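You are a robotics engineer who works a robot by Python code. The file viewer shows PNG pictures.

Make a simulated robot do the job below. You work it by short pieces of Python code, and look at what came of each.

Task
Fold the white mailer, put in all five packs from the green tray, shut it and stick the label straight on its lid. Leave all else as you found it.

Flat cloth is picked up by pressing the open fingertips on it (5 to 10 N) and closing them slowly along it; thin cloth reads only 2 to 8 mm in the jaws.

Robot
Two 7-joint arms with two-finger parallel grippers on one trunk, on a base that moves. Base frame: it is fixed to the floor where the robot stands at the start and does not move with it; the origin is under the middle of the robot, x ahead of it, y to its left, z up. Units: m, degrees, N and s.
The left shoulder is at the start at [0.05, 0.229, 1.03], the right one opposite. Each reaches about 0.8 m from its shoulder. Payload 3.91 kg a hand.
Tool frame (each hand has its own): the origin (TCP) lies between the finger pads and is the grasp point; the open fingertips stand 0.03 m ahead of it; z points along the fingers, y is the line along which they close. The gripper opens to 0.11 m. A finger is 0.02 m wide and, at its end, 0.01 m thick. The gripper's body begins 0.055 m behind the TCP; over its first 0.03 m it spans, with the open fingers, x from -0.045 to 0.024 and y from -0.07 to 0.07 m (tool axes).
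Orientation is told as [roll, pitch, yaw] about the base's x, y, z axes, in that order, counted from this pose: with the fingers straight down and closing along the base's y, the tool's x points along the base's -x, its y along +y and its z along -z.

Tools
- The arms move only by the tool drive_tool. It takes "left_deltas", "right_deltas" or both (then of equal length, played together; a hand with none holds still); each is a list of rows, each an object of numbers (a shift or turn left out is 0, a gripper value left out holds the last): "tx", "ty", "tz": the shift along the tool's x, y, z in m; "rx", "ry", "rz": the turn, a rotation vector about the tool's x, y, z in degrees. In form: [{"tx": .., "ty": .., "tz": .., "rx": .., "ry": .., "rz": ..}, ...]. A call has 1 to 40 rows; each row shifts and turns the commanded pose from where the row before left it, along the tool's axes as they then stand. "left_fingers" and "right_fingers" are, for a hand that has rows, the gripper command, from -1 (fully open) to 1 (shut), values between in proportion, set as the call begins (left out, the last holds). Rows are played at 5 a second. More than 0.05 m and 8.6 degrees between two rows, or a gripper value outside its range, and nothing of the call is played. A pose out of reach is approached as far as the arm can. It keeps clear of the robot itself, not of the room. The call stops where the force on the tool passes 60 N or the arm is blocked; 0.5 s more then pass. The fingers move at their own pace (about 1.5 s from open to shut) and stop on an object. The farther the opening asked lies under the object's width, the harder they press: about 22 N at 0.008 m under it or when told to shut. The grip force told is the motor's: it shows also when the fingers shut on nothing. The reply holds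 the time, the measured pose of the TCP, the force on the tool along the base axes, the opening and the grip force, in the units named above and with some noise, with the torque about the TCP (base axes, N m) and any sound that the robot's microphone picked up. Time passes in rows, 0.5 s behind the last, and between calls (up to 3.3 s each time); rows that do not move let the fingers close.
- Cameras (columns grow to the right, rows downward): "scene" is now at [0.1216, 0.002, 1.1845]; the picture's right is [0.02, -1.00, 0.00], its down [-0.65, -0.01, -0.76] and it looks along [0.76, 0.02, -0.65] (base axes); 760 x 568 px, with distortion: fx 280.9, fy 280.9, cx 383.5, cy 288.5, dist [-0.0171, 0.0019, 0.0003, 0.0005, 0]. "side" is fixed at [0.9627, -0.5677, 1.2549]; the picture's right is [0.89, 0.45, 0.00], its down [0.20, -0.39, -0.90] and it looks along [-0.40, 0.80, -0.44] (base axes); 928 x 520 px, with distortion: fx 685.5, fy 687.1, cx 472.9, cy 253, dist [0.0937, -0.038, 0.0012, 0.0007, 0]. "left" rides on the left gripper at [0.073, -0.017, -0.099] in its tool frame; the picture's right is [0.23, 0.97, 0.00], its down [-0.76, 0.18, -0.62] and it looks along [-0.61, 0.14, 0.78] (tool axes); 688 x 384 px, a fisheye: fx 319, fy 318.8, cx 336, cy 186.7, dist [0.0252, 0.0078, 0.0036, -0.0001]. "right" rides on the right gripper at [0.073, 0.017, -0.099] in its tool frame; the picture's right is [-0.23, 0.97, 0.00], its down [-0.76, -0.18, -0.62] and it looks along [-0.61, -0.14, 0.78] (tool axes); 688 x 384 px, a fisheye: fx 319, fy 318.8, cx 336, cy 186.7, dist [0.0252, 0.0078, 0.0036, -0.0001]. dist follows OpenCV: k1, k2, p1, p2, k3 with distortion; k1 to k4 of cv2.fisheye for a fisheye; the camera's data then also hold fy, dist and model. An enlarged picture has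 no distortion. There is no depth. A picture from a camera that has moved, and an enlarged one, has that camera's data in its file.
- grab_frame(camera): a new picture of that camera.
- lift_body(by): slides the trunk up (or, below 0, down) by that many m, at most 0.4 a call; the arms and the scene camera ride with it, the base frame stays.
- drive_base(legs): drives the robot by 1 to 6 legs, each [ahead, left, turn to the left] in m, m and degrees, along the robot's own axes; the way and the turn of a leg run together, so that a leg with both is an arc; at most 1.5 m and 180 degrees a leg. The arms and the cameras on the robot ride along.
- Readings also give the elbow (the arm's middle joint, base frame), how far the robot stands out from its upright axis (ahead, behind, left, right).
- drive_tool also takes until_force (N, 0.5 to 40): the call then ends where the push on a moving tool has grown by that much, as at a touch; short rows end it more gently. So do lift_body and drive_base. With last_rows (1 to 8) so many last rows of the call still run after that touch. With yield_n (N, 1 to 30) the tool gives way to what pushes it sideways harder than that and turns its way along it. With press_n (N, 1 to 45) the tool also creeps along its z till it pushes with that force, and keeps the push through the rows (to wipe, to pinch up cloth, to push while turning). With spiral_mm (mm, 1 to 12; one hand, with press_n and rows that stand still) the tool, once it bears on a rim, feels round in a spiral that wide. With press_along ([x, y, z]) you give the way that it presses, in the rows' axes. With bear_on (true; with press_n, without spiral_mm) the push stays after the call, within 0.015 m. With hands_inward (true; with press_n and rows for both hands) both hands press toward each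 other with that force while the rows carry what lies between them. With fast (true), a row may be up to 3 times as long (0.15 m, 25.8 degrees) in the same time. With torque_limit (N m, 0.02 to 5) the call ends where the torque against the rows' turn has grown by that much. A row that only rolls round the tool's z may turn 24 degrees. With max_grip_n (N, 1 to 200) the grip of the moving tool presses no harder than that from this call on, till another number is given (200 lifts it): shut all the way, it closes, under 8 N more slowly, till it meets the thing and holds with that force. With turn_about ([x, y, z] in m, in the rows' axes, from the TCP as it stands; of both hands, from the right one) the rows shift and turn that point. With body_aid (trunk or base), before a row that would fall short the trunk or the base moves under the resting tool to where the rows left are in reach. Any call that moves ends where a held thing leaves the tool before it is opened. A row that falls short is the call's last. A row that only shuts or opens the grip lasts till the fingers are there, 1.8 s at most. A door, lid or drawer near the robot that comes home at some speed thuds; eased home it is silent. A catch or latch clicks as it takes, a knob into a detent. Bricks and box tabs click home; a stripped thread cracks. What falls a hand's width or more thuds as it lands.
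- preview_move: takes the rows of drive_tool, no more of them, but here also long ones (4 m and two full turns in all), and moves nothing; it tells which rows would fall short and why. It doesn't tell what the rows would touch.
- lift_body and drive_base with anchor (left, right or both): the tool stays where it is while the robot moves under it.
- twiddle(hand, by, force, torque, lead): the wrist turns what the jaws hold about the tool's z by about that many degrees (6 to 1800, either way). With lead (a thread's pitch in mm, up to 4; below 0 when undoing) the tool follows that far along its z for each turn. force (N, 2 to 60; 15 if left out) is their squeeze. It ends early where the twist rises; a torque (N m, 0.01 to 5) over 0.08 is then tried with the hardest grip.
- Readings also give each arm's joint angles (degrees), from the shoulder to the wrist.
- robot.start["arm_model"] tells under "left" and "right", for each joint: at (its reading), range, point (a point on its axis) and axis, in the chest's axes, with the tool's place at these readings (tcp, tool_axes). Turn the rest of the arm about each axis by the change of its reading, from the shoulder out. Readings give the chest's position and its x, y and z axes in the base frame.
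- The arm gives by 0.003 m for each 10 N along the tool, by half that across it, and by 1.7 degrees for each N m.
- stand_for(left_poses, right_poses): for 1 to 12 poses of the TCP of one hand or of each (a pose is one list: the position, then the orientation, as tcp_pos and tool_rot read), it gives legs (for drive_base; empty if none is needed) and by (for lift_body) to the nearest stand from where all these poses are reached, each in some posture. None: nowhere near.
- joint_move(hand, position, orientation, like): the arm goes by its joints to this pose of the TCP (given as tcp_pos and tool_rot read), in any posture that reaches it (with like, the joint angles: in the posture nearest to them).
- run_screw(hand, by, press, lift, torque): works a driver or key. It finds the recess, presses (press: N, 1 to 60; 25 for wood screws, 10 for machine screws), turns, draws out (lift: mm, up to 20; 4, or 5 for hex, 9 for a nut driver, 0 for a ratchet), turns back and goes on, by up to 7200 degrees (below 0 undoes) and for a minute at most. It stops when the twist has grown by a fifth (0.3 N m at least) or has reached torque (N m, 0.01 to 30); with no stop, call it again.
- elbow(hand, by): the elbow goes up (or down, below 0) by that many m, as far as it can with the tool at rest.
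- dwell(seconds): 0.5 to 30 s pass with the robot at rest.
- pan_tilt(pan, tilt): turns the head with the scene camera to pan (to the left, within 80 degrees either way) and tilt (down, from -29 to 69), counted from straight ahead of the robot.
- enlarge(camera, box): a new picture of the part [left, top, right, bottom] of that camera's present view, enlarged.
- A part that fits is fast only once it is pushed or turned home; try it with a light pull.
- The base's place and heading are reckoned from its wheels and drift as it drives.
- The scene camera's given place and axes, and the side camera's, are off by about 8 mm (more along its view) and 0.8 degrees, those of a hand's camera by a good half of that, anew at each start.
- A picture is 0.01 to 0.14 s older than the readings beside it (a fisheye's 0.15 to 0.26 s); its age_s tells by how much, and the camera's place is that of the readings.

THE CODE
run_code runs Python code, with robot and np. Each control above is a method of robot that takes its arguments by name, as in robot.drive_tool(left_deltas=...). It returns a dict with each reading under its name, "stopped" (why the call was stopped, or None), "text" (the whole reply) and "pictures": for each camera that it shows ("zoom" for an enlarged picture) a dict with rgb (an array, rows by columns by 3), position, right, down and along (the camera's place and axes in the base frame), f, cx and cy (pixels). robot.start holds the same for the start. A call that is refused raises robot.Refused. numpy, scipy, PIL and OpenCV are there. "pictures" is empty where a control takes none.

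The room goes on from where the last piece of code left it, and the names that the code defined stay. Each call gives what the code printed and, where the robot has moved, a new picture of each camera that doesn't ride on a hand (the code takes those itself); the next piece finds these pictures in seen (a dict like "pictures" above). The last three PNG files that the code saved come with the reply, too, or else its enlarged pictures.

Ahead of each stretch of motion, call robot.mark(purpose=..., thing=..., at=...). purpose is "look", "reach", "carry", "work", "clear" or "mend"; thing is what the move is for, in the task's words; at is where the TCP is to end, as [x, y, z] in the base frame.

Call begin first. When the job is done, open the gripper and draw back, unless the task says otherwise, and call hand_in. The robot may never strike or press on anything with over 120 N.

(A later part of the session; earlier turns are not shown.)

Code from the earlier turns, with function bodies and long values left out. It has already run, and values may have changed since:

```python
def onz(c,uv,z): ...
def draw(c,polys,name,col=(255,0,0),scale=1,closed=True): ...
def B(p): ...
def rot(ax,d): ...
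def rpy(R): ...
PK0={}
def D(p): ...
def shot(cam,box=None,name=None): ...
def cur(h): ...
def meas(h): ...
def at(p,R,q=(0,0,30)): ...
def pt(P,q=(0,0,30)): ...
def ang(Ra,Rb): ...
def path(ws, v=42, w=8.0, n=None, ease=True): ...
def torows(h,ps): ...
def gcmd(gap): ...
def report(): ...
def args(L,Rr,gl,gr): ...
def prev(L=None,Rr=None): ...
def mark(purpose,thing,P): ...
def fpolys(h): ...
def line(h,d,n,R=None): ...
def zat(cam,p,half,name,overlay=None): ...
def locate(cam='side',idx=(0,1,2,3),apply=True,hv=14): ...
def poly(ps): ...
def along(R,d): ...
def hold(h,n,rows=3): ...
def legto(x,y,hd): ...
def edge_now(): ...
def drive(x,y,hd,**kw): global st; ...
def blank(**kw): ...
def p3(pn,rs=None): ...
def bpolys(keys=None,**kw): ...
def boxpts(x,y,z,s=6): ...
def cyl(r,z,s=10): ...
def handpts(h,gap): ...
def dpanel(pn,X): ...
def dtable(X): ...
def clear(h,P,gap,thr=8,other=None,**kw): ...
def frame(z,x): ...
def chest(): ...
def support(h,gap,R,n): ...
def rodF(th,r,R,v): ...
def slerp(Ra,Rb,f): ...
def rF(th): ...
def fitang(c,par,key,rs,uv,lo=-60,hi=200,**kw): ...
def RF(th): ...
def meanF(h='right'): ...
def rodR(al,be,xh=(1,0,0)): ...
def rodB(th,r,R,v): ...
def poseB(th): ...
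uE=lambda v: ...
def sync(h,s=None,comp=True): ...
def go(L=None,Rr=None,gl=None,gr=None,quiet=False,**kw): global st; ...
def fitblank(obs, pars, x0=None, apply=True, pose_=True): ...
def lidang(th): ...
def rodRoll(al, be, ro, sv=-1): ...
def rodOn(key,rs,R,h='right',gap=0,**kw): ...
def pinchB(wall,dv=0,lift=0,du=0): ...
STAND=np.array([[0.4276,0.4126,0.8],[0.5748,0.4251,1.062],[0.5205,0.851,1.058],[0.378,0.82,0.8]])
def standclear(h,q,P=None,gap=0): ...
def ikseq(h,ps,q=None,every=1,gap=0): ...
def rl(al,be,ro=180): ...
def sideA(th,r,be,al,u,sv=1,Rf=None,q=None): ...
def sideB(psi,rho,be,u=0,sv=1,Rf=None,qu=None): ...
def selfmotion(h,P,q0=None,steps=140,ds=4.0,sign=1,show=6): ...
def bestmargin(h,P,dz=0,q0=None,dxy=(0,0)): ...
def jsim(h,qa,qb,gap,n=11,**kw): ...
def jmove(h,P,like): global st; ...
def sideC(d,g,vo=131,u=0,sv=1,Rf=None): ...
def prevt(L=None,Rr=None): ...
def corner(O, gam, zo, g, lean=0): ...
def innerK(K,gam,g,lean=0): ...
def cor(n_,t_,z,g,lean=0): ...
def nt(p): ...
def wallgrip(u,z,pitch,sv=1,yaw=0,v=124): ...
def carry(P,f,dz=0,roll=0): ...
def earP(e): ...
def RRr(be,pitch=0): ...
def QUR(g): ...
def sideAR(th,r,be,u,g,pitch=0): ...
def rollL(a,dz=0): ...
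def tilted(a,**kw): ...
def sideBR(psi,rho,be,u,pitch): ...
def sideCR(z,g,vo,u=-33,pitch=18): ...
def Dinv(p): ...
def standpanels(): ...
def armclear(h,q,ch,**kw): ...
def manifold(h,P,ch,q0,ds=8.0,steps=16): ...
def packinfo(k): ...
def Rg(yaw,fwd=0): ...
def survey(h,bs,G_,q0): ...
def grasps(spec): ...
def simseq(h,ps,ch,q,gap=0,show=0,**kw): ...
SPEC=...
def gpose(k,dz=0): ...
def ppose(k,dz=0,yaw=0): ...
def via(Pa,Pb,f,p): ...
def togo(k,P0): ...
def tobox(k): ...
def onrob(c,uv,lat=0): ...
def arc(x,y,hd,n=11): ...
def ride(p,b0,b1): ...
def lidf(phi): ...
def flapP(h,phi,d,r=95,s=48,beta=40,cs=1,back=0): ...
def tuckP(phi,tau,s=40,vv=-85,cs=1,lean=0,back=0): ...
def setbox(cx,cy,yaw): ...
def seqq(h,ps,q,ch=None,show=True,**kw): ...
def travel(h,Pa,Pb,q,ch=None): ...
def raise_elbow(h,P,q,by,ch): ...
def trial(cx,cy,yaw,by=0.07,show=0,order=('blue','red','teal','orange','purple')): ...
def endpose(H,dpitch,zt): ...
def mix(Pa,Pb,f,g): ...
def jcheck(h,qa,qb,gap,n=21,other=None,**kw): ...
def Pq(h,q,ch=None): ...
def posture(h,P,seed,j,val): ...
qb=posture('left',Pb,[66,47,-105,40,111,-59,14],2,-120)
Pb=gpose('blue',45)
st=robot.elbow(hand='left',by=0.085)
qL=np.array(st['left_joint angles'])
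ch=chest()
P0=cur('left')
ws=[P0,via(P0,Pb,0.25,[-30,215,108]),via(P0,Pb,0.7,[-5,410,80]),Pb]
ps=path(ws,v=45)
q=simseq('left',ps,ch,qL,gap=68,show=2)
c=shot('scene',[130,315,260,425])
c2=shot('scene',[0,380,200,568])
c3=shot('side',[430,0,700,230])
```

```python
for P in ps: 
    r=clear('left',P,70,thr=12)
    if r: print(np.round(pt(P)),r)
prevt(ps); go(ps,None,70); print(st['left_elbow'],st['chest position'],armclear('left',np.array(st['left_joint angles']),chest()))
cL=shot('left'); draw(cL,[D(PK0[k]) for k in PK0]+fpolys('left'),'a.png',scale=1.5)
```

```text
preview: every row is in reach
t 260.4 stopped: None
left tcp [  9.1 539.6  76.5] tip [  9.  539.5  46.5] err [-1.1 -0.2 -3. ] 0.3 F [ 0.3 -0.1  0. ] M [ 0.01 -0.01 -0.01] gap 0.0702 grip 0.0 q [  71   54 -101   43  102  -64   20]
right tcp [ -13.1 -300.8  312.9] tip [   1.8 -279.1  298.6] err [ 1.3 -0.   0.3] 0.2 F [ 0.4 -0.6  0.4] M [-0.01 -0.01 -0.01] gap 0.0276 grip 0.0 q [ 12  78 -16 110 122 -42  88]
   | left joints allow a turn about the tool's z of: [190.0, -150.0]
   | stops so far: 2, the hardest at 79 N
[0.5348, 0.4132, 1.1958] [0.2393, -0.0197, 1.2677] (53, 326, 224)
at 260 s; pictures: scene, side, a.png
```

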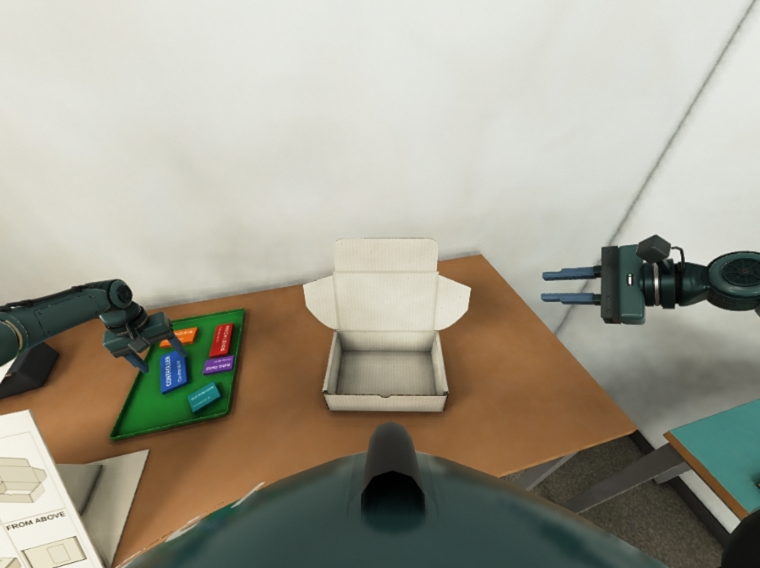

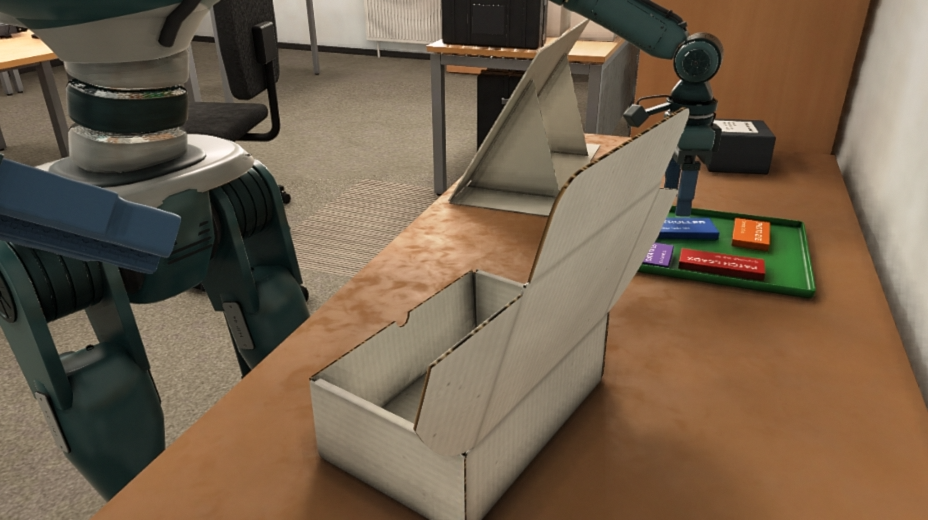

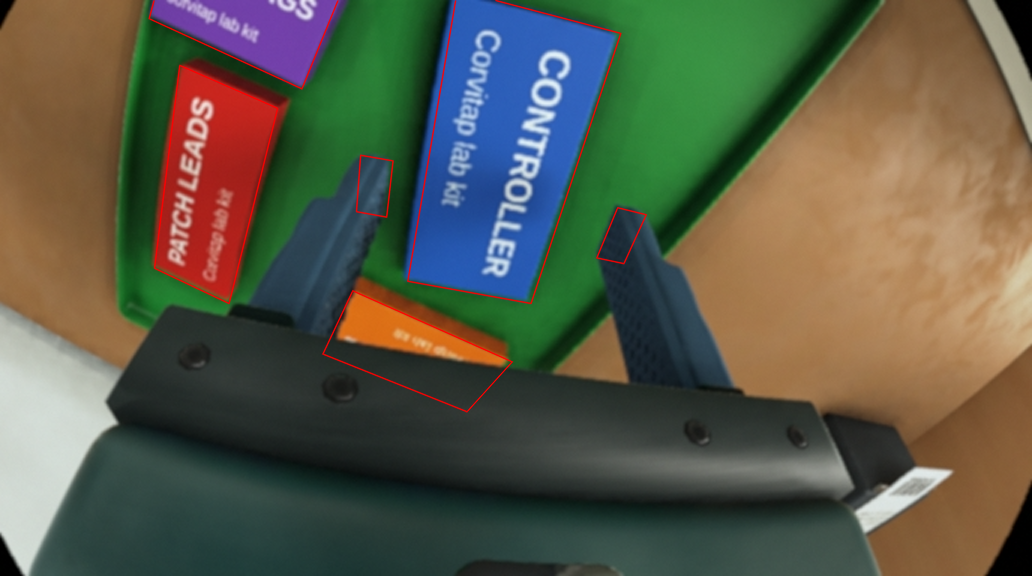

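```python
g=gpose('blue',2.5); go(path([cur('left'),g],v=22),None,70)
t=pt(meas('left')); assert 2.5<t[2]<8.5 and st['stopped'] is None
go([cur('left')],None,46)
assert 0.050<st['left_finger_gap']<0.058 and st['left_grip_force']>8
zoff=pt(meas('left'))[2]-2.2; print('tip over pack bottom',zoff)
p=ppose('blue',zoff-2.5+1.0); ws=tobox('blue'); ws[0]=cur('left'); ws[-1]=p; ps=path(ws,v=45)
ps=ps[:-1]+[ppose('blue',zoff+3),p] if pt(ps[-2])[2]-pt(p)[2]>10 else ps
print([np.round(pt(P)).astype(int).tolist() for P in ps])
mark('carry','blue pack',p); go(ps)
cL=shot('left'); draw(cL,bpolys(['base','F','inL','inR','Bk']),'a.png',scale=1.5)
```

```text
t 261.5 stopped: None
left tcp [ 10.5 540.6  35.3] tip [ 10.3 540.5   5.3] err [ 0.2  0.8 -1.7] 0.3 F [ 0.9  0.1 -0.2] M [ 0.01 -0.02  0.01] gap 0.0702 grip 0.2 q [ 64  46 -98  30 105 -62  13]
right tcp [ -13.1 -300.7  312.9] tip [   1.8 -279.   298.6] err [1.3 0.1 0.3] 0.2 F [ 0.6 -0.   0.1] M [-0.01 -0.01  0.02] gap 0.0276 grip 0.2 q [ 12  78 -16 110 122 -42  88]
   | left joints allow a turn about the tool's z of: [180.0, -160.0]
   | stops so far: 2, the hardest at 79 N
t 262.3 stopped: None
left tcp [ 10.3 540.9  36.6] tip [ 10.2 540.9   6.6] err [ 0.1  1.2 -0.4] 0.3 F [ 0.1  0.5 -0.1] M [-0.   -0.04  0.02] gap 0.0551 grip 19.9 q [ 64  46 -98  30 105 -62  13]
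right tcp [ -13.1 -300.7  312.9] tip [   1.9 -279.   298.7] err [1.3 0.1 0.3] 0.2 F [-0.   0.3  0.1] M [-0.03  0.04  0.05] gap 0.0276 grip 0.1 q [ 12  78 -16 110 122 -42  88]
   | left_mean force: [0.27, 0.19, -0.02]
   | right_mean force: [0.08, 0.01, 0.31]
   | left joints allow a turn about the tool's z of: [180.0, -160.0]
   | stops so far: 2, the hardest at 79 N
tip over pack bottom 4.400456924552301
[[10, 540, 30], [9, 518, 60], [7, 478, 70], [5, 436, 77], [4, 395, 84], [3, 354, 92], [2, 313, 99], [1, 271, 105], [0, 230, 109], [0, 188, 110], [2, 146, 110], [5, 104, 110], [8, 64, 110], [8, 64, 69], [8, 64, 27], [8, 64, 13], [8, 64, 8]]
t 266.2 stopped: None
left tcp [ 9.3 65.2 37.4] tip [ 9.2 65.1  7.4] err [ 1.3  1.2 -1. ] 0.4 F [-0.3  0.8 -0.6] M [-0.02  0.02  0.02] gap 0.0551 grip 19.8 q [  72   14 -108   68   81  -63   58]
right tcp [ -13.3 -301.1  312.9] tip [   1.7 -279.4  298.6] err [ 1.1 -0.3  0.3] 0.2 F [ 0.9  0.2 -0.4] M [ 0.01 -0.01  0.03] gap 0.0276 grip 0.0 q [ 12  78 -16 110 122 -42  88]
   | left joints allow a turn about the tool's z of: [230.0, -110.0]
   | stops so far: 2, the hardest at 79 N
at 266 s; pictures: scene, side, a.png
```

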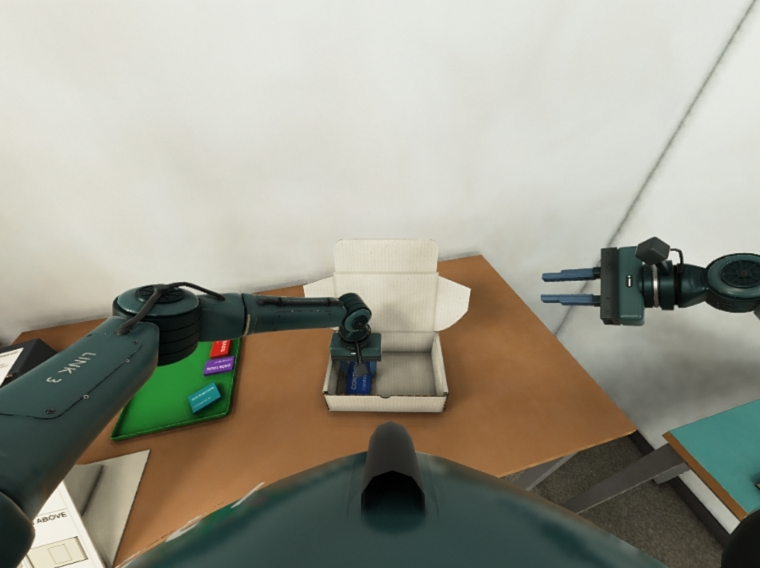

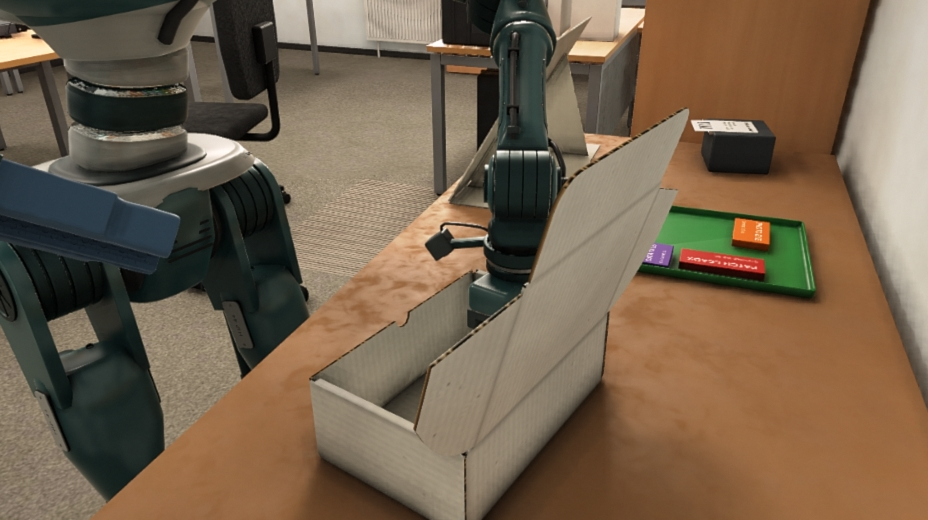

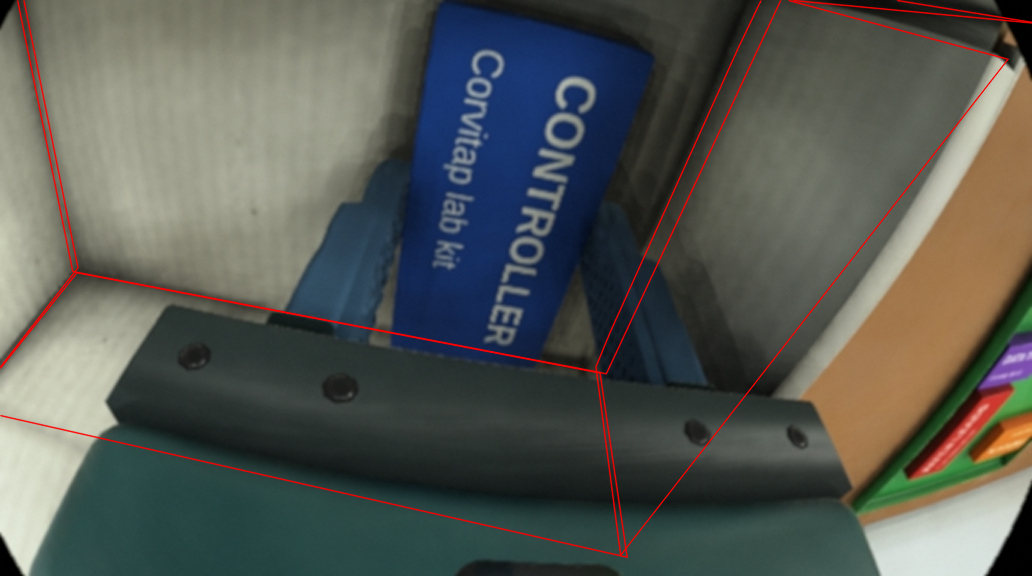

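```python
c2=shot('side',[640,195,830,305],'a.png')
print(c2['rgb'].shape)
for z in(0.808,0.812,0.816):
    a,b=[B(np.ravel(onz(c,uv,z))) for uv in((624,45),(545,490))]; e=(a-b)/np.linalg.norm(a-b); n=np.array([-e[1],e[0],0])
    print(z,{k:np.round(np.sort([(B(p)-b)@n for p in D(PK0[k])])[:2],1).tolist() for k in('red','purple','teal')})
```

```text
(518, 928, 3)
0.808 {'red': [20.5, 22.5], 'purple': [1.2, 2.0], 'teal': [15.8, 39.5]}
0.812 {'red': [22.3, 24.3], 'purple': [3.0, 3.8], 'teal': [17.6, 41.3]}
0.816 {'red': [24.1, 26.2], 'purple': [4.9, 5.6], 'teal': [19.4, 43.1]}
at 266 s; pictures: a.png
```

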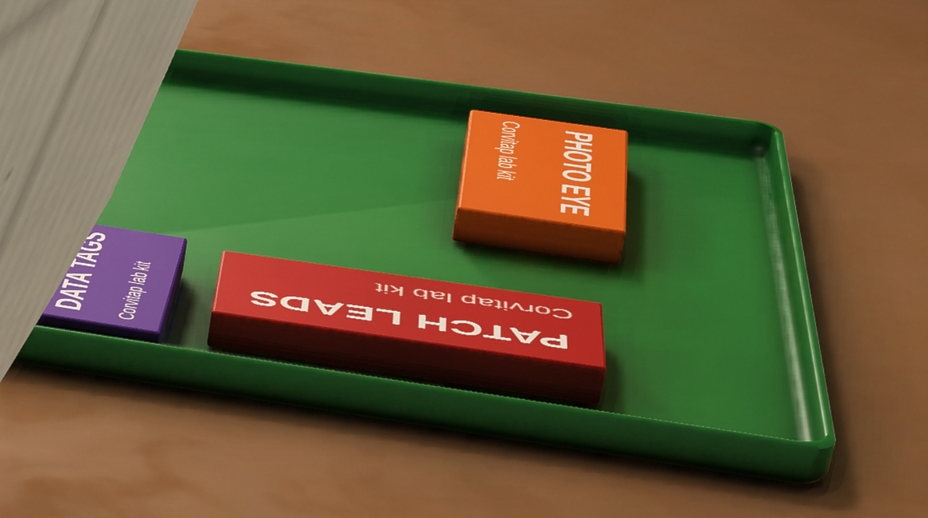

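```python
SPEC['red']=(0,12,-3,(8,-3,3))
def nextpath(k,dz=32):
    P=cur('left'); t=pt(P); up=at([t[0],t[1],60],P[1]); P0=at([t[0]-3,t[1]+12,108],P[1]); g=gpose(k,dz); tg=pt(g)
    return path([P,up,P0,via(P0,g,0.3,[-5,185,110]),via(P0,g,0.7,[0.4*tg[0],0.35*185+0.65*tg[1]-10,82]),g],v=45)
def chk(ps,gap,thr=10,**kw):
    for P in ps:
        r=[x for x in clear('left',P,gap,thr=thr,**kw) if 'base' not in x and 'table' not in x]
        if r: print(np.round(pt(P)),r)
ps=nextpath('red'); chk(ps,60); qL=np.array(st['left_joint angles'])
q=simseq('left',ps+[gpose('red',15),gpose('red')],chest(),qL,gap=60,show=3); prevt(ps+[gpose('red')])
```

```text
[ 8. 64. 32.] ['f+/inL 9']
    0 [ 8 64 32] [  74   16 -108   72   81  -65   60] [  0  39 175  67 208]
    3 [ -1 126 110] [  83   30 -107   91   82  -70   65] [  0  40 153 103 285]
    6 [  6 254 104] [  84   48 -109   94   79  -64   57] [  0  38 122 137 279]
    9 [ 51 372  76] [  80   52 -108   76   83  -56   40] [  0  39  91 171 249]
    12 [104 456  39] [  71   42 -101   42   95  -52   16] [  0  40  72 218 210]
  end [  66   37 -100   33   98  -49   11] err 0.0 margin 31 stand 66 box 67 table 178
preview: every row is in reach
at 266 s; pictures: scene, side
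```

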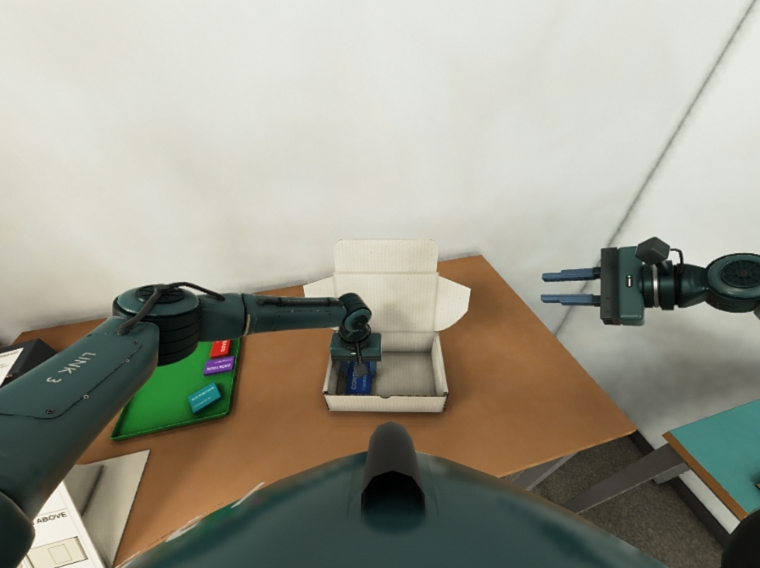

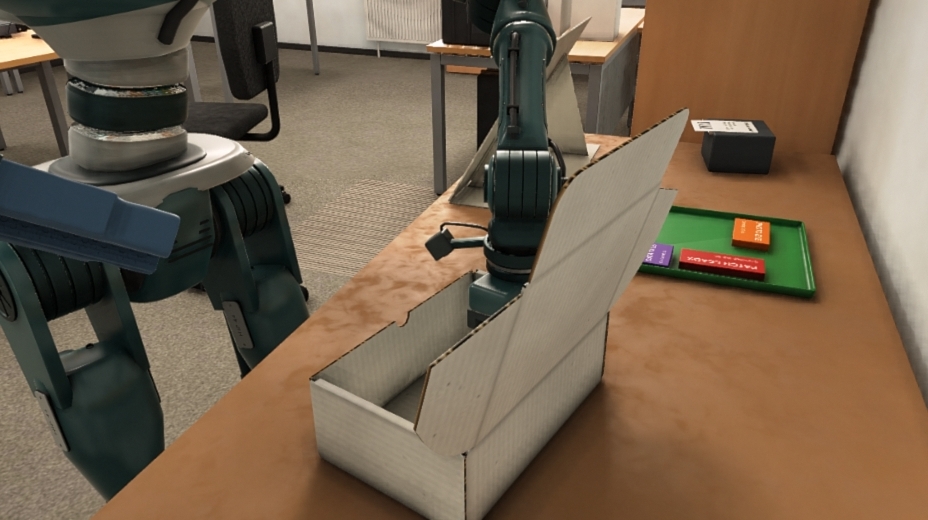

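```python
def nextpath(k,dz=32):
    P=cur('left'); t=pt(P); up=at([t[0],t[1],98],P[1]); g=gpose(k,dz); tg=pt(g); P0=via(P,g,0.04,[t[0]-2,t[1]+22,116])
    return path([P,up,P0,via(P,g,0.3,[-5,185,114]),via(P,g,0.7,[0.4*tg[0],0.35*185+0.65*tg[1]-10,84]),g],v=44)
ps=nextpath('red'); print([np.round(pt(P)).astype(int).tolist() for P in ps]); chk(ps,60)
mark('reach','red pack',gpose('red')); go([cur('left')]+ps,None,60)
cL=shot('left'); draw(cL,[D(PK0[k]) for k in PK0 if k!='blue']+fpolys('left'),'a.png',scale=1.5)
```

```text
[[8, 64, 31], [8, 64, 71], [7, 71, 109], [3, 109, 116], [-3, 149, 115], [-5, 189, 114], [0, 229, 110], [10, 268, 104], [24, 306, 96], [38, 342, 86], [54, 378, 75], [73, 411, 62], [94, 442, 46], [104, 456, 39]]
[ 8. 64. 31.] ['f+/inL 9']
t 269.8 stopped: None
left tcp [ 99.  454.1  66. ] tip [104.9 455.8  36.6] err [ 0.6 -0.  -1.9] 0.2 F [-0.3  0.1 -0.1] M [ 0.01  0.01 -0.02] gap 0.0602 grip 0.0 q [  71   42 -102   42   96  -52   16]
right tcp [ -13.2 -301.1  312.9] tip [   1.8 -279.4  298.6] err [ 1.2 -0.3  0.3] 0.3 F [-0.5 -0.3  1.1] M [0.03 0.01 0.02] gap 0.0276 grip 0.1 q [ 12  78 -16 110 122 -42  88]
   | left joints allow a turn about the tool's z of: [190.0, -150.0]
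   | stops so far: 2, the hardest at 79 N
at 270 s; pictures: scene, side, a.png
```

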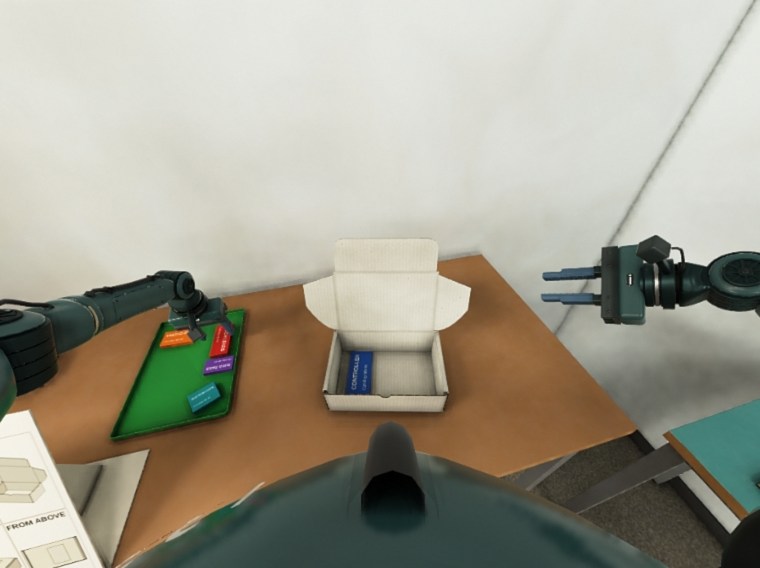

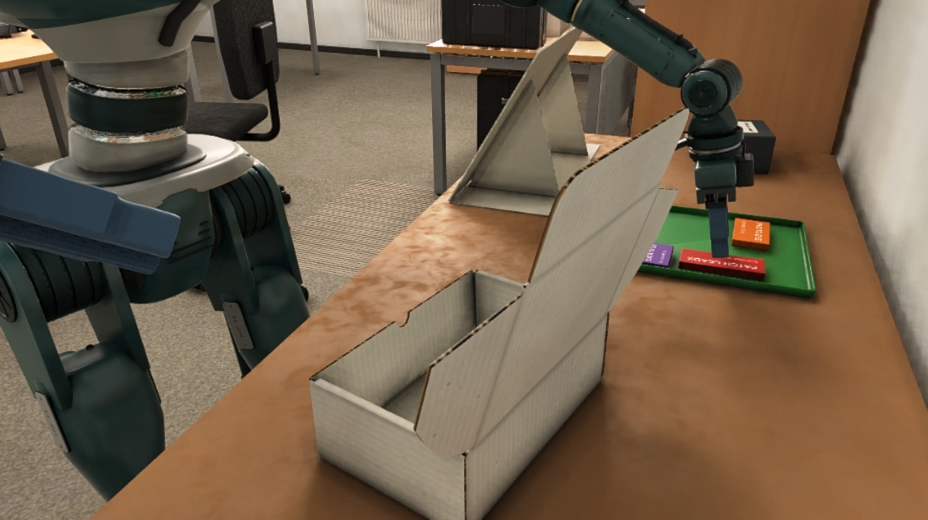

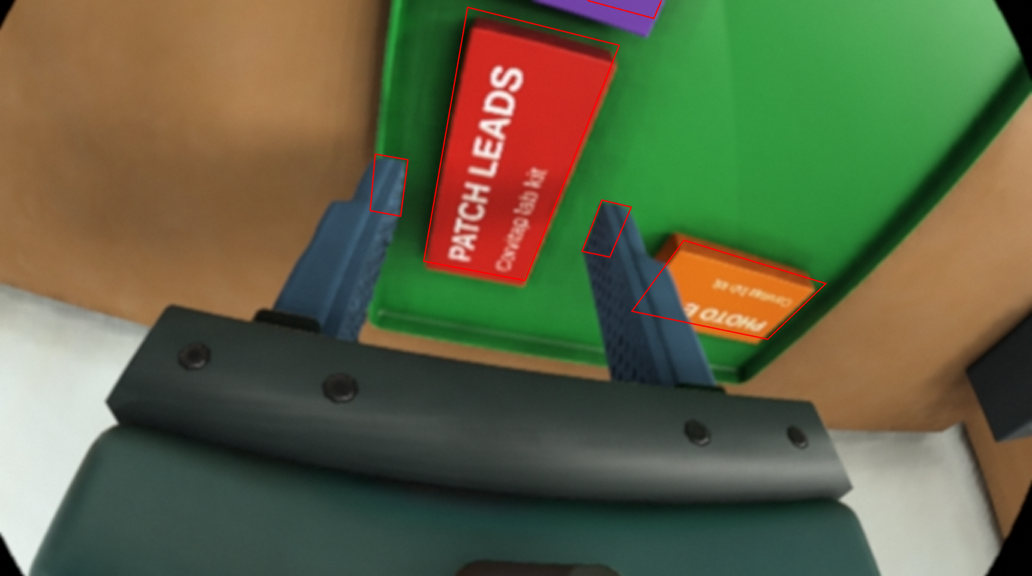

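```python
cL=shot('left'); draw(cL,[D(PK0[k]) for k in PK0 if k!='blue']+fpolys('left'),'a.png',scale=1.5); print(cL.get('age_s'))
```

```text
0.214
at 270 s; pictures: a.png
```

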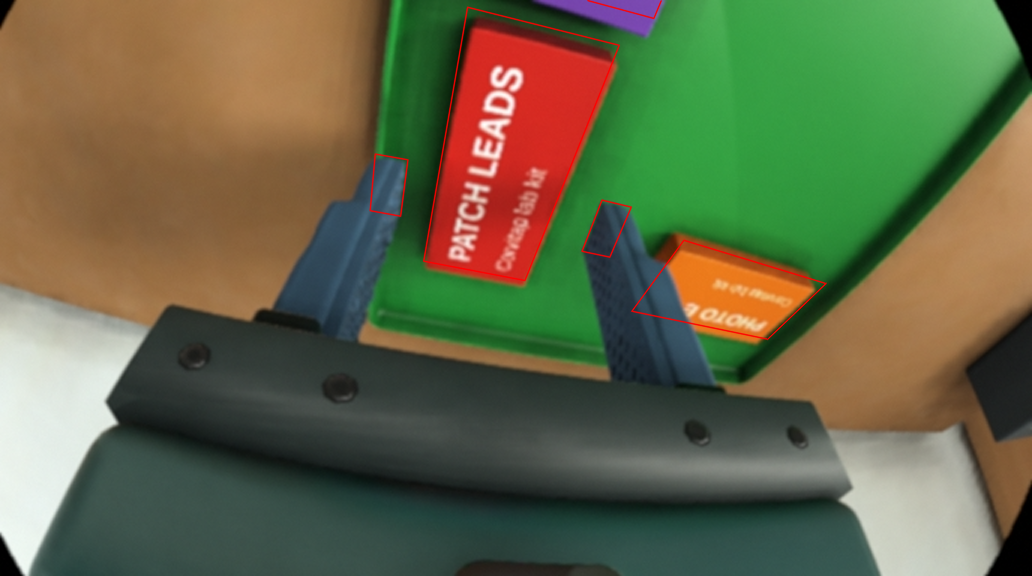

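```python
m=meas('left'); g=gpose('red')
def rel(uv,z,G): 
    p=B(np.ravel(onz(cL,(np.array(uv)+0.5)/1.5-0.5,z))); d=p-pt(G); a=np.arctan2(G[1][1,1],G[1][0,1]); ey=np.array([np.cos(a),np.sin(a),0]); ex=np.cross(ey,[0,0,1]); return np.round([d@ex,d@ey],1)
for uv in((474,27),(616,62),(526,285),(425,266)): print('pack',rel(uv,0.8143,g))
for uv in((402,20),(393,120),(379,300)): print('rim',rel(uv,0.812,g))
```

```text
pack [-45.9 -19.1]
pack [-46.1  23.4]
pack [61.2 23.7]
pack [ 61.  -21.1]
rim [-43.1 -40.3]
rim [ -7.4 -39.8]
rim [ 95.3 -41.3]
at 270 s; pictures: none, as the robot has not moved
```

```python
def shiftP(G,dx,dy,dz=0):
    a=np.arctan2(G[1][1,1],G[1][0,1]); ey=np.array([np.cos(a),np.sin(a),0]); ex=np.cross(ey,[0,0,1]); return (G[0]+dx*ex+dy*ey+[0,0,dz],G[1])
def pickplace(k,dx,dy,wid,gopen,pz,name,p=None,dzc=1.5,under=9):
    g=shiftP(gpose(k),dx,dy,dzc); go(path([cur('left'),shiftP(g,0,0,14),g],v=20),None,gopen)
    t=pt(meas('left')); assert abs(t[2]-pt(g)[2])<4 and st['stopped'] is None and np.linalg.norm(st['left_contact_force'])<4
    go([cur('left')],None,wid-under)
    assert abs(st['left_finger_gap']*1000-wid)<4 and st['left_grip_force']>8
    zoff=pt(meas('left'))[2]-2.2; print('tip over pack bottom',zoff)
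    p=ppose(k) if p is None else p; t=pt(p).copy(); t[2]=pz+zoff+1.0; p=at(t,p[1]); G=cur('left'); tg=pt(G)
    ws=[G,shiftP(G,0,0,32),via(G,p,0.35,[0.4*tg[0],0.35*185+0.65*tg[1]-10,84]),via(G,p,0.75,[0,190,114]),via(G,p,0.97,[t[0],t[1]+22,116]),at([t[0],t[1],98],p[1]),shiftP(p,0,0,6)]
    ps=path(ws,v=44)+[p]; print([np.round(pt(P)).astype(int).tolist() for P in ps])
    simseq('left',ps,chest(),np.array(st['left_joint angles']),gap=wid)
    mark('carry',name,p); go(ps)
pickplace('red',3,4.3,44,60,3,'red pack')
cL=shot('left'); draw(cL,bpolys(['base','F','inL','inR','Bk']),'a.png',scale=1.5)
```

```text
t 270.9 stopped: None
left tcp [ 99.1 459.4  35.4] tip [105.1 461.1   6. ] err [-1.   0.3 -2. ] 0.3 F [ 0.3 -0.5 -0.1] M [-0.01 -0.   -0.04] gap 0.0602 grip 0.0 q [ 66  37 -99  31  98 -50  10]
right tcp [ -13.3 -301.   312.9] tip [   1.7 -279.3  298.6] err [ 1.1 -0.2  0.3] 0.2 F [ 0.5 -0.2  0.1] M [0.03 0.01 0.  ] gap 0.0276 grip 0.1 q [ 12  78 -16 110 122 -42  88]
   | left joints allow a turn about the tool's z of: [180.0, -160.0]
   | stops so far: 2, the hardest at 79 N
t 271.6 stopped: None
left tcp [ 99.1 459.3  35.4] tip [105. 461.   6.] err [-1.   0.2 -2. ] 0.3 F [-0.   0.2  0.9] M [ 0.02 -0.02  0.02] gap 0.0438 grip 19.8 q [ 66  37 -99  31  98 -50  10]
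right tcp [ -13.3 -301.   312.9] tip [   1.7 -279.3  298.7] err [ 1.1 -0.2  0.3] 0.2 F [ 0.3  0.1 -0.2] M [ 0.03 -0.01  0.04] gap 0.0276 grip 0.1 q [ 12  78 -16 110 122 -42  88]
   | left_mean force: [0.17, 0.26, -0.02]
   | right_mean force: [-0.01, 0.22, 0.18]
   | left joints allow a turn about the tool's z of: [180.0, -160.0]
   | stops so far: 2, the hardest at 79 N
tip over pack bottom 3.8447751575677342
[[106, 461, 31], [93, 441, 60], [71, 408, 71], [50, 372, 80], [35, 334, 89], [21, 296, 99], [9, 257, 107], [2, 216, 112], [0, 174, 114], [1, 132, 115], [3, 91, 116], [5, 49, 116], [5, 8, 112], [5, -3, 74], [5, -3, 33], [5, -3, 14], [5, -3, 8]]
  end [  69    8 -108   73   62  -62   77] err 0.0 margin 31 stand 69 box 102 table 179
t 275.4 stopped: None
left tcp [-2.  -1.6 35.6] tip [ 4.  -1.7  6.2] err [-0.8  1.4 -1.6] 0.5 F [ 0.  -0.1  0.4] M [ 0.01  0.   -0.04] gap 0.0438 grip 19.8 q [  71    8 -110   73   64  -60   78]
right tcp [ -13.2 -301.1  312.9] tip [   1.8 -279.4  298.6] err [ 1.2 -0.3  0.3] 0.2 F [-0.2  0.3  0.5] M [ 0.   -0.02  0.01] gap 0.0276 grip 0.1 q [ 12  78 -16 110 122 -42  88]
   | left joints allow a turn about the tool's z of: [250.0, -130.0]
   | stops so far: 2, the hardest at 79 N
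at 275 s; pictures: scene, side, a.png
```

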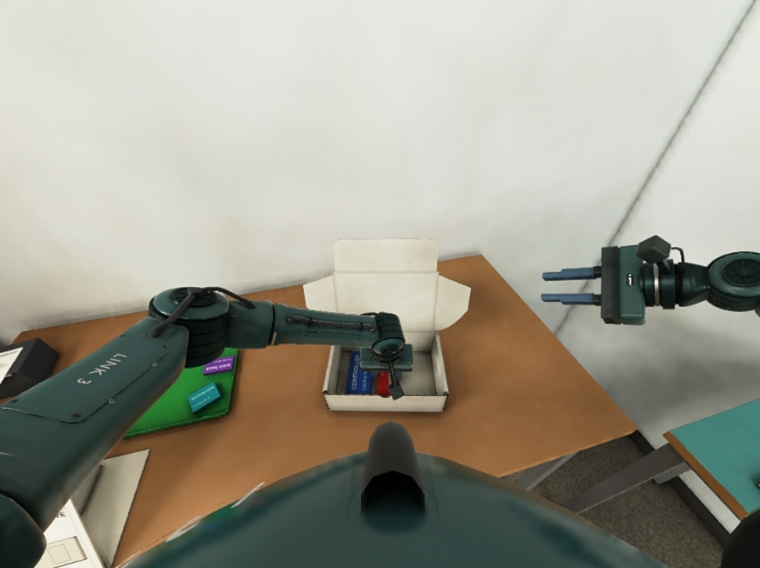

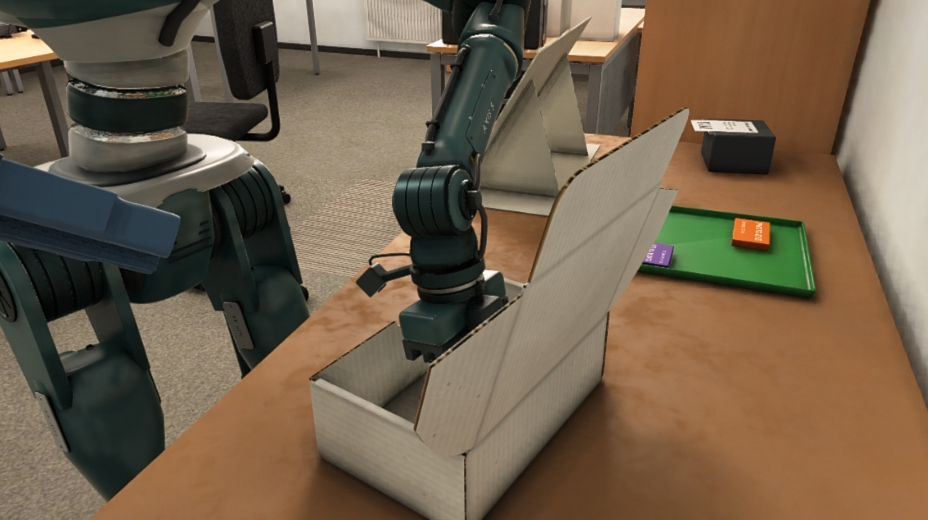

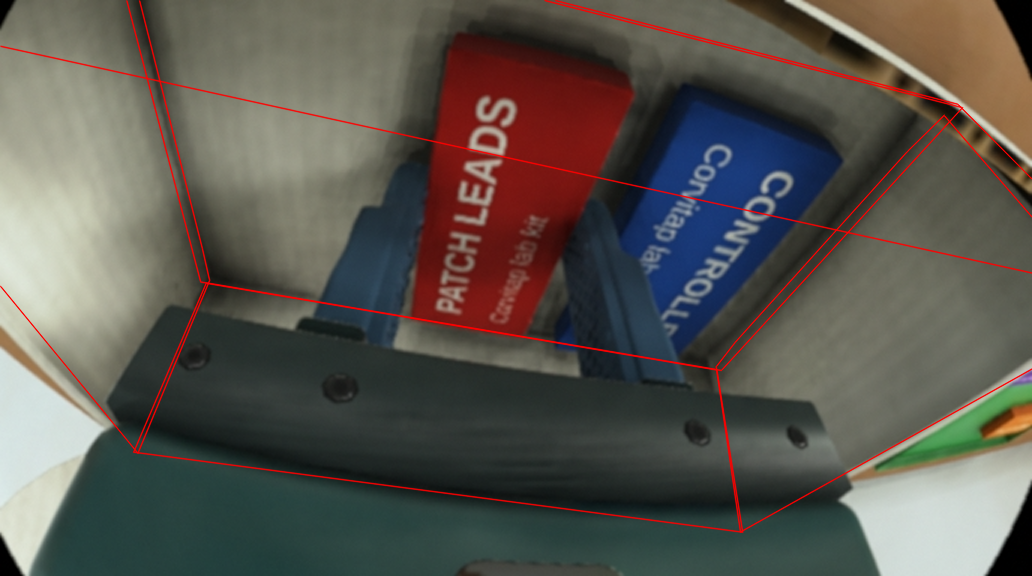

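```python
def gpose(k,dz=0):
    dy,fw,du,_=SPEC[k]; c,a,_,_=packinfo(k); R=Rg(a+dy,fw); e=rot('z',a+dy)[:,0]
    return at([c[0]+du*e[0],c[1]+du*e[1],4.5+10*np.sin(np.radians(abs(fw)))+dz],R)
SPEC['purple']=(-90,0,-15,(42,-66,3))
qL=np.array(st['left_joint angles'])
for fw,du in((0,0),(-8,0),(-8,8)):
    SPEC['teal']=(-90,fw,du,(-27,-66,3)); print(fw,du)
    ps=nextpath('teal'); chk(ps,53); q=simseq('left',ps+[gpose('teal',15),gpose('teal')],chest(),qL,gap=64)
    print(clear('left',ppose('teal'),60,thr=12))
```

```text
0 0
  end [  74   62 -115   81   88  -50  -27] err 0.0 margin 32 stand 25 box 113 table 181
['f-/base 2', 'f-/eFR 11', 'f-/stR 8', 'f-/inR 7', 'f-/table 6', 'f+/base 2', 'f+/table 6', 'body/eFR 8', 'body/sR 6', 'body/stR 5', 'body/inR 7']
-8 0
  end [  75   57 -116   79   85  -58  -23] err 0.0 margin 31 stand 40 box 113 table 180
['f-/base 3', 'f-/eFR 11', 'f-/stR 8', 'f-/inR 7', 'f-/table 6', 'f+/base 3', 'f+/table 6', 'body/eFR 12', 'body/sR 4', 'body/stR 2', 'body/inR 4']
-8 8
  end [  75   56 -116   78   85  -59  -22] err 0.0 margin 31 stand 43 box 113 table 180
['f-/base 3', 'f-/eFR 11', 'f-/stR 8', 'f-/inR 7', 'f-/table 6', 'f+/base 3', 'f+/table 6', 'body/sR 4', 'body/stR 2', 'body/inR 4']
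at 275 s; pictures: none, as the robot has not moved
```

```python
SPEC['teal']=(-90,-5,0,(-27,-65,3))
ps=nextpath('teal'); chk(ps,53); q=simseq('left',ps+[gpose('teal',15),gpose('teal')],chest(),qL,gap=64); print([np.round(pt(P)).astype(int).tolist() for P in ps])
mark('reach','teal pack',gpose('teal')); go([cur('left')]+ps,None,55)
print(armclear('left',np.array(st['left_joint angles']),chest()))
cL=shot('left'); draw(cL,[D(PK0[k]) for k in ('teal','purple','orange')]+fpolys('left'),'a.png',scale=1.5)
```

```text
end [  75   59 -116   80   86  -55  -24] err 0.0 margin 31 stand 33 box 113 table 181
[[5, -3, 31], [5, -3, 73], [4, 7, 111], [1, 47, 116], [0, 89, 115], [-2, 131, 115], [-4, 172, 114], [-8, 214, 112], [-12, 255, 105], [-18, 296, 94], [-26, 336, 82], [-37, 373, 66], [-53, 408, 47], [-60, 423, 37]]
t 279.4 stopped: None
left tcp [-60.1 422.6  68.6] tip [-62.  424.4  38.7] err [-1.4  2.   1.3] 0.5 F [ 0.1 -0.1 -0.7] M [ 0.01 -0.03 -0.03] gap 0.0553 grip 0.1 q [  80   62 -116   84   86  -59  -23]
right tcp [ -13.2 -301.   312.8] tip [   1.8 -279.3  298.5] err [ 1.2 -0.2  0.2] 0.2 F [-0.   0.1  0. ] M [ 0.02 -0.02  0.03] gap 0.0276 grip 0.0 q [ 12  78 -16 110 122 -42  88]
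   | left joints allow a turn about the tool's z of: [150.0, -190.0]
   | stops so far: 2, the hardest at 79 N
(49, 232, 212)
at 279 s; pictures: scene, side, a.png
```

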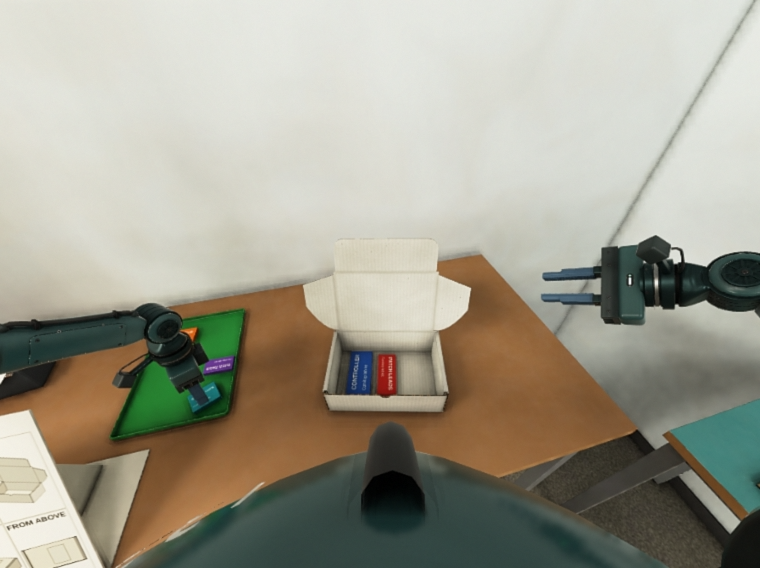

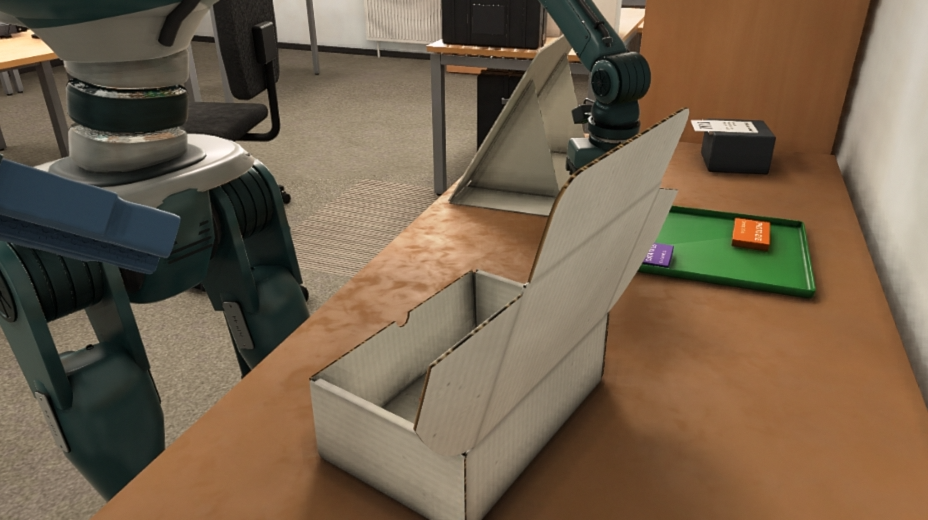

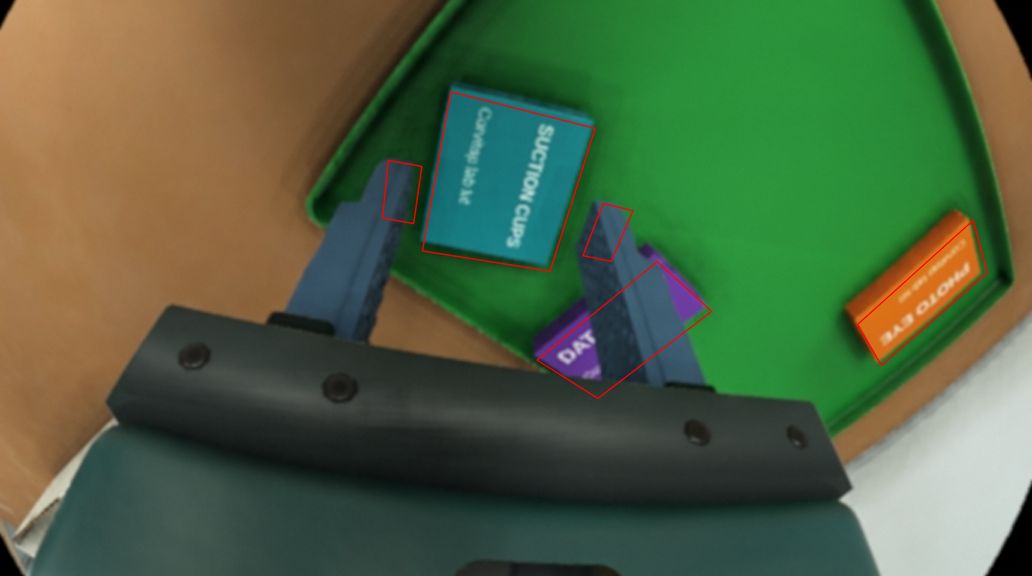

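```python
g=gpose('teal')
for uv in((451,92),(594,127),(548,265),(422,242)): print('pack',rel(uv,0.8143,g))
for uv in((440,22),(380,105),(320,195),(400,268),(520,352)): print('rim',rel(uv,0.812,g))
for uv in((536,350),(648,256)): print('purple',rel(uv,0.8143,g))
```

```text
pack [-30.  -24.6]
pack [-29.3  24.2]
pack [26.8 23.7]
pack [ 27.4 -25.1]
rim [-51.6 -32.7]
rim [-20.7 -47.5]
rim [ 16.9 -66.3]
rim [ 42.2 -32.3]
rim [74.5 24.8]
purple [69.9 30.7]
purple [13.9 61.1]
at 279 s; pictures: none, as the robot has not moved
```

```python
pickplace('teal',-1,-0.5,49,64,3.8,'teal pack',p=at([-26,-66,7],Rg(0,-3)),dzc=0.5)
cL=shot('left'); draw(cL,bpolys(['base','F','inL','inR','Bk']),'a.png',scale=1.5)
```

```text
t 280.9 stopped: None
left tcp [-59.2 421.1  34.3] tip [-61.1 423.    4.4] err [ 0.4  0.1 -1.5] 0.4 F [ 0.8  0.2 -0.5] M [-0.01 -0.01  0.02] gap 0.0642 grip 0.1 q [  75   59 -116   79   86  -55  -25]
right tcp [ -13.3 -301.1  312.9] tip [   1.7 -279.4  298.6] err [ 1.1 -0.3  0.3] 0.2 F [0.5 0.2 0.4] M [-0.02  0.02 -0.01] gap 0.0276 grip 0.0 q [ 12  78 -16 110 122 -42  88]
   | left joints allow a turn about the tool's z of: [140.0, -190.0]
   | stops so far: 2, the hardest at 79 N
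t 281.7 stopped: None
left tcp [-59.8 421.2  34.3] tip [-61.7 423.1   4.4] err [-0.1  0.2 -1.5] 0.4 F [ 0.6 -0.   0.3] M [-0.04 -0.02 -0.03] gap 0.0486 grip 18.4 q [  75   59 -116   80   86  -55  -24]
right tcp [ -13.3 -301.   312.9] tip [   1.7 -279.3  298.6] err [ 1.1 -0.2  0.3] 0.2 F [-0.3 -0.6  0.8] M [-0.01  0.01  0.01] gap 0.0276 grip 0.0 q [ 12  78 -16 110 122 -42  88]
   | left_mean force: [0.13, -0.17, 0.19]
   | right_mean force: [-0.09, 0.04, -0.13]
   | left joints allow a turn about the tool's z of: [140.0, -190.0]
   | stops so far: 2, the hardest at 79 N
tip over pack bottom 2.223877581628698
[[-61, 423, 30], [-53, 404, 59], [-37, 366, 73], [-24, 327, 85], [-14, 286, 97], [-5, 245, 107], [0, 203, 113], [-1, 160, 114], [-6, 117, 115], [-12, 74, 115], [-19, 32, 116], [-24, -11, 116], [-26, -53, 113], [-26, -66, 75], [-26, -66, 32], [-26, -66, 13], [-26, -66, 7]]
  end [  70   -6 -110   54   86  -66   64] err 0.0 margin 17 stand 44 box 83 table 183
t 285.6 stopped: None
left tcp [-25.  -66.2  37.7] tip [-26.6 -66.4   7.7] err [-0.5 -0.2  0.7] 0.4 F [-0.4  0.  -0.1] M [-0.02 -0.   -0.02] gap 0.0486 grip 19.0 q [  70   -6 -110   55   86  -66   64]
right tcp [ -13.2 -301.1  312.9] tip [   1.8 -279.4  298.7] err [ 1.2 -0.3  0.3] 0.2 F [ 0.4 -0.5  0.6] M [0.02 0.01 0.05] gap 0.0276 grip 0.1 q [ 11  78 -15 110 121 -43  89]
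   | left joints allow a turn about the tool's z of: [230.0, -110.0]
   | stops so far: 2, the hardest at 79 N
at 286 s; pictures: scene, side, a.png
```

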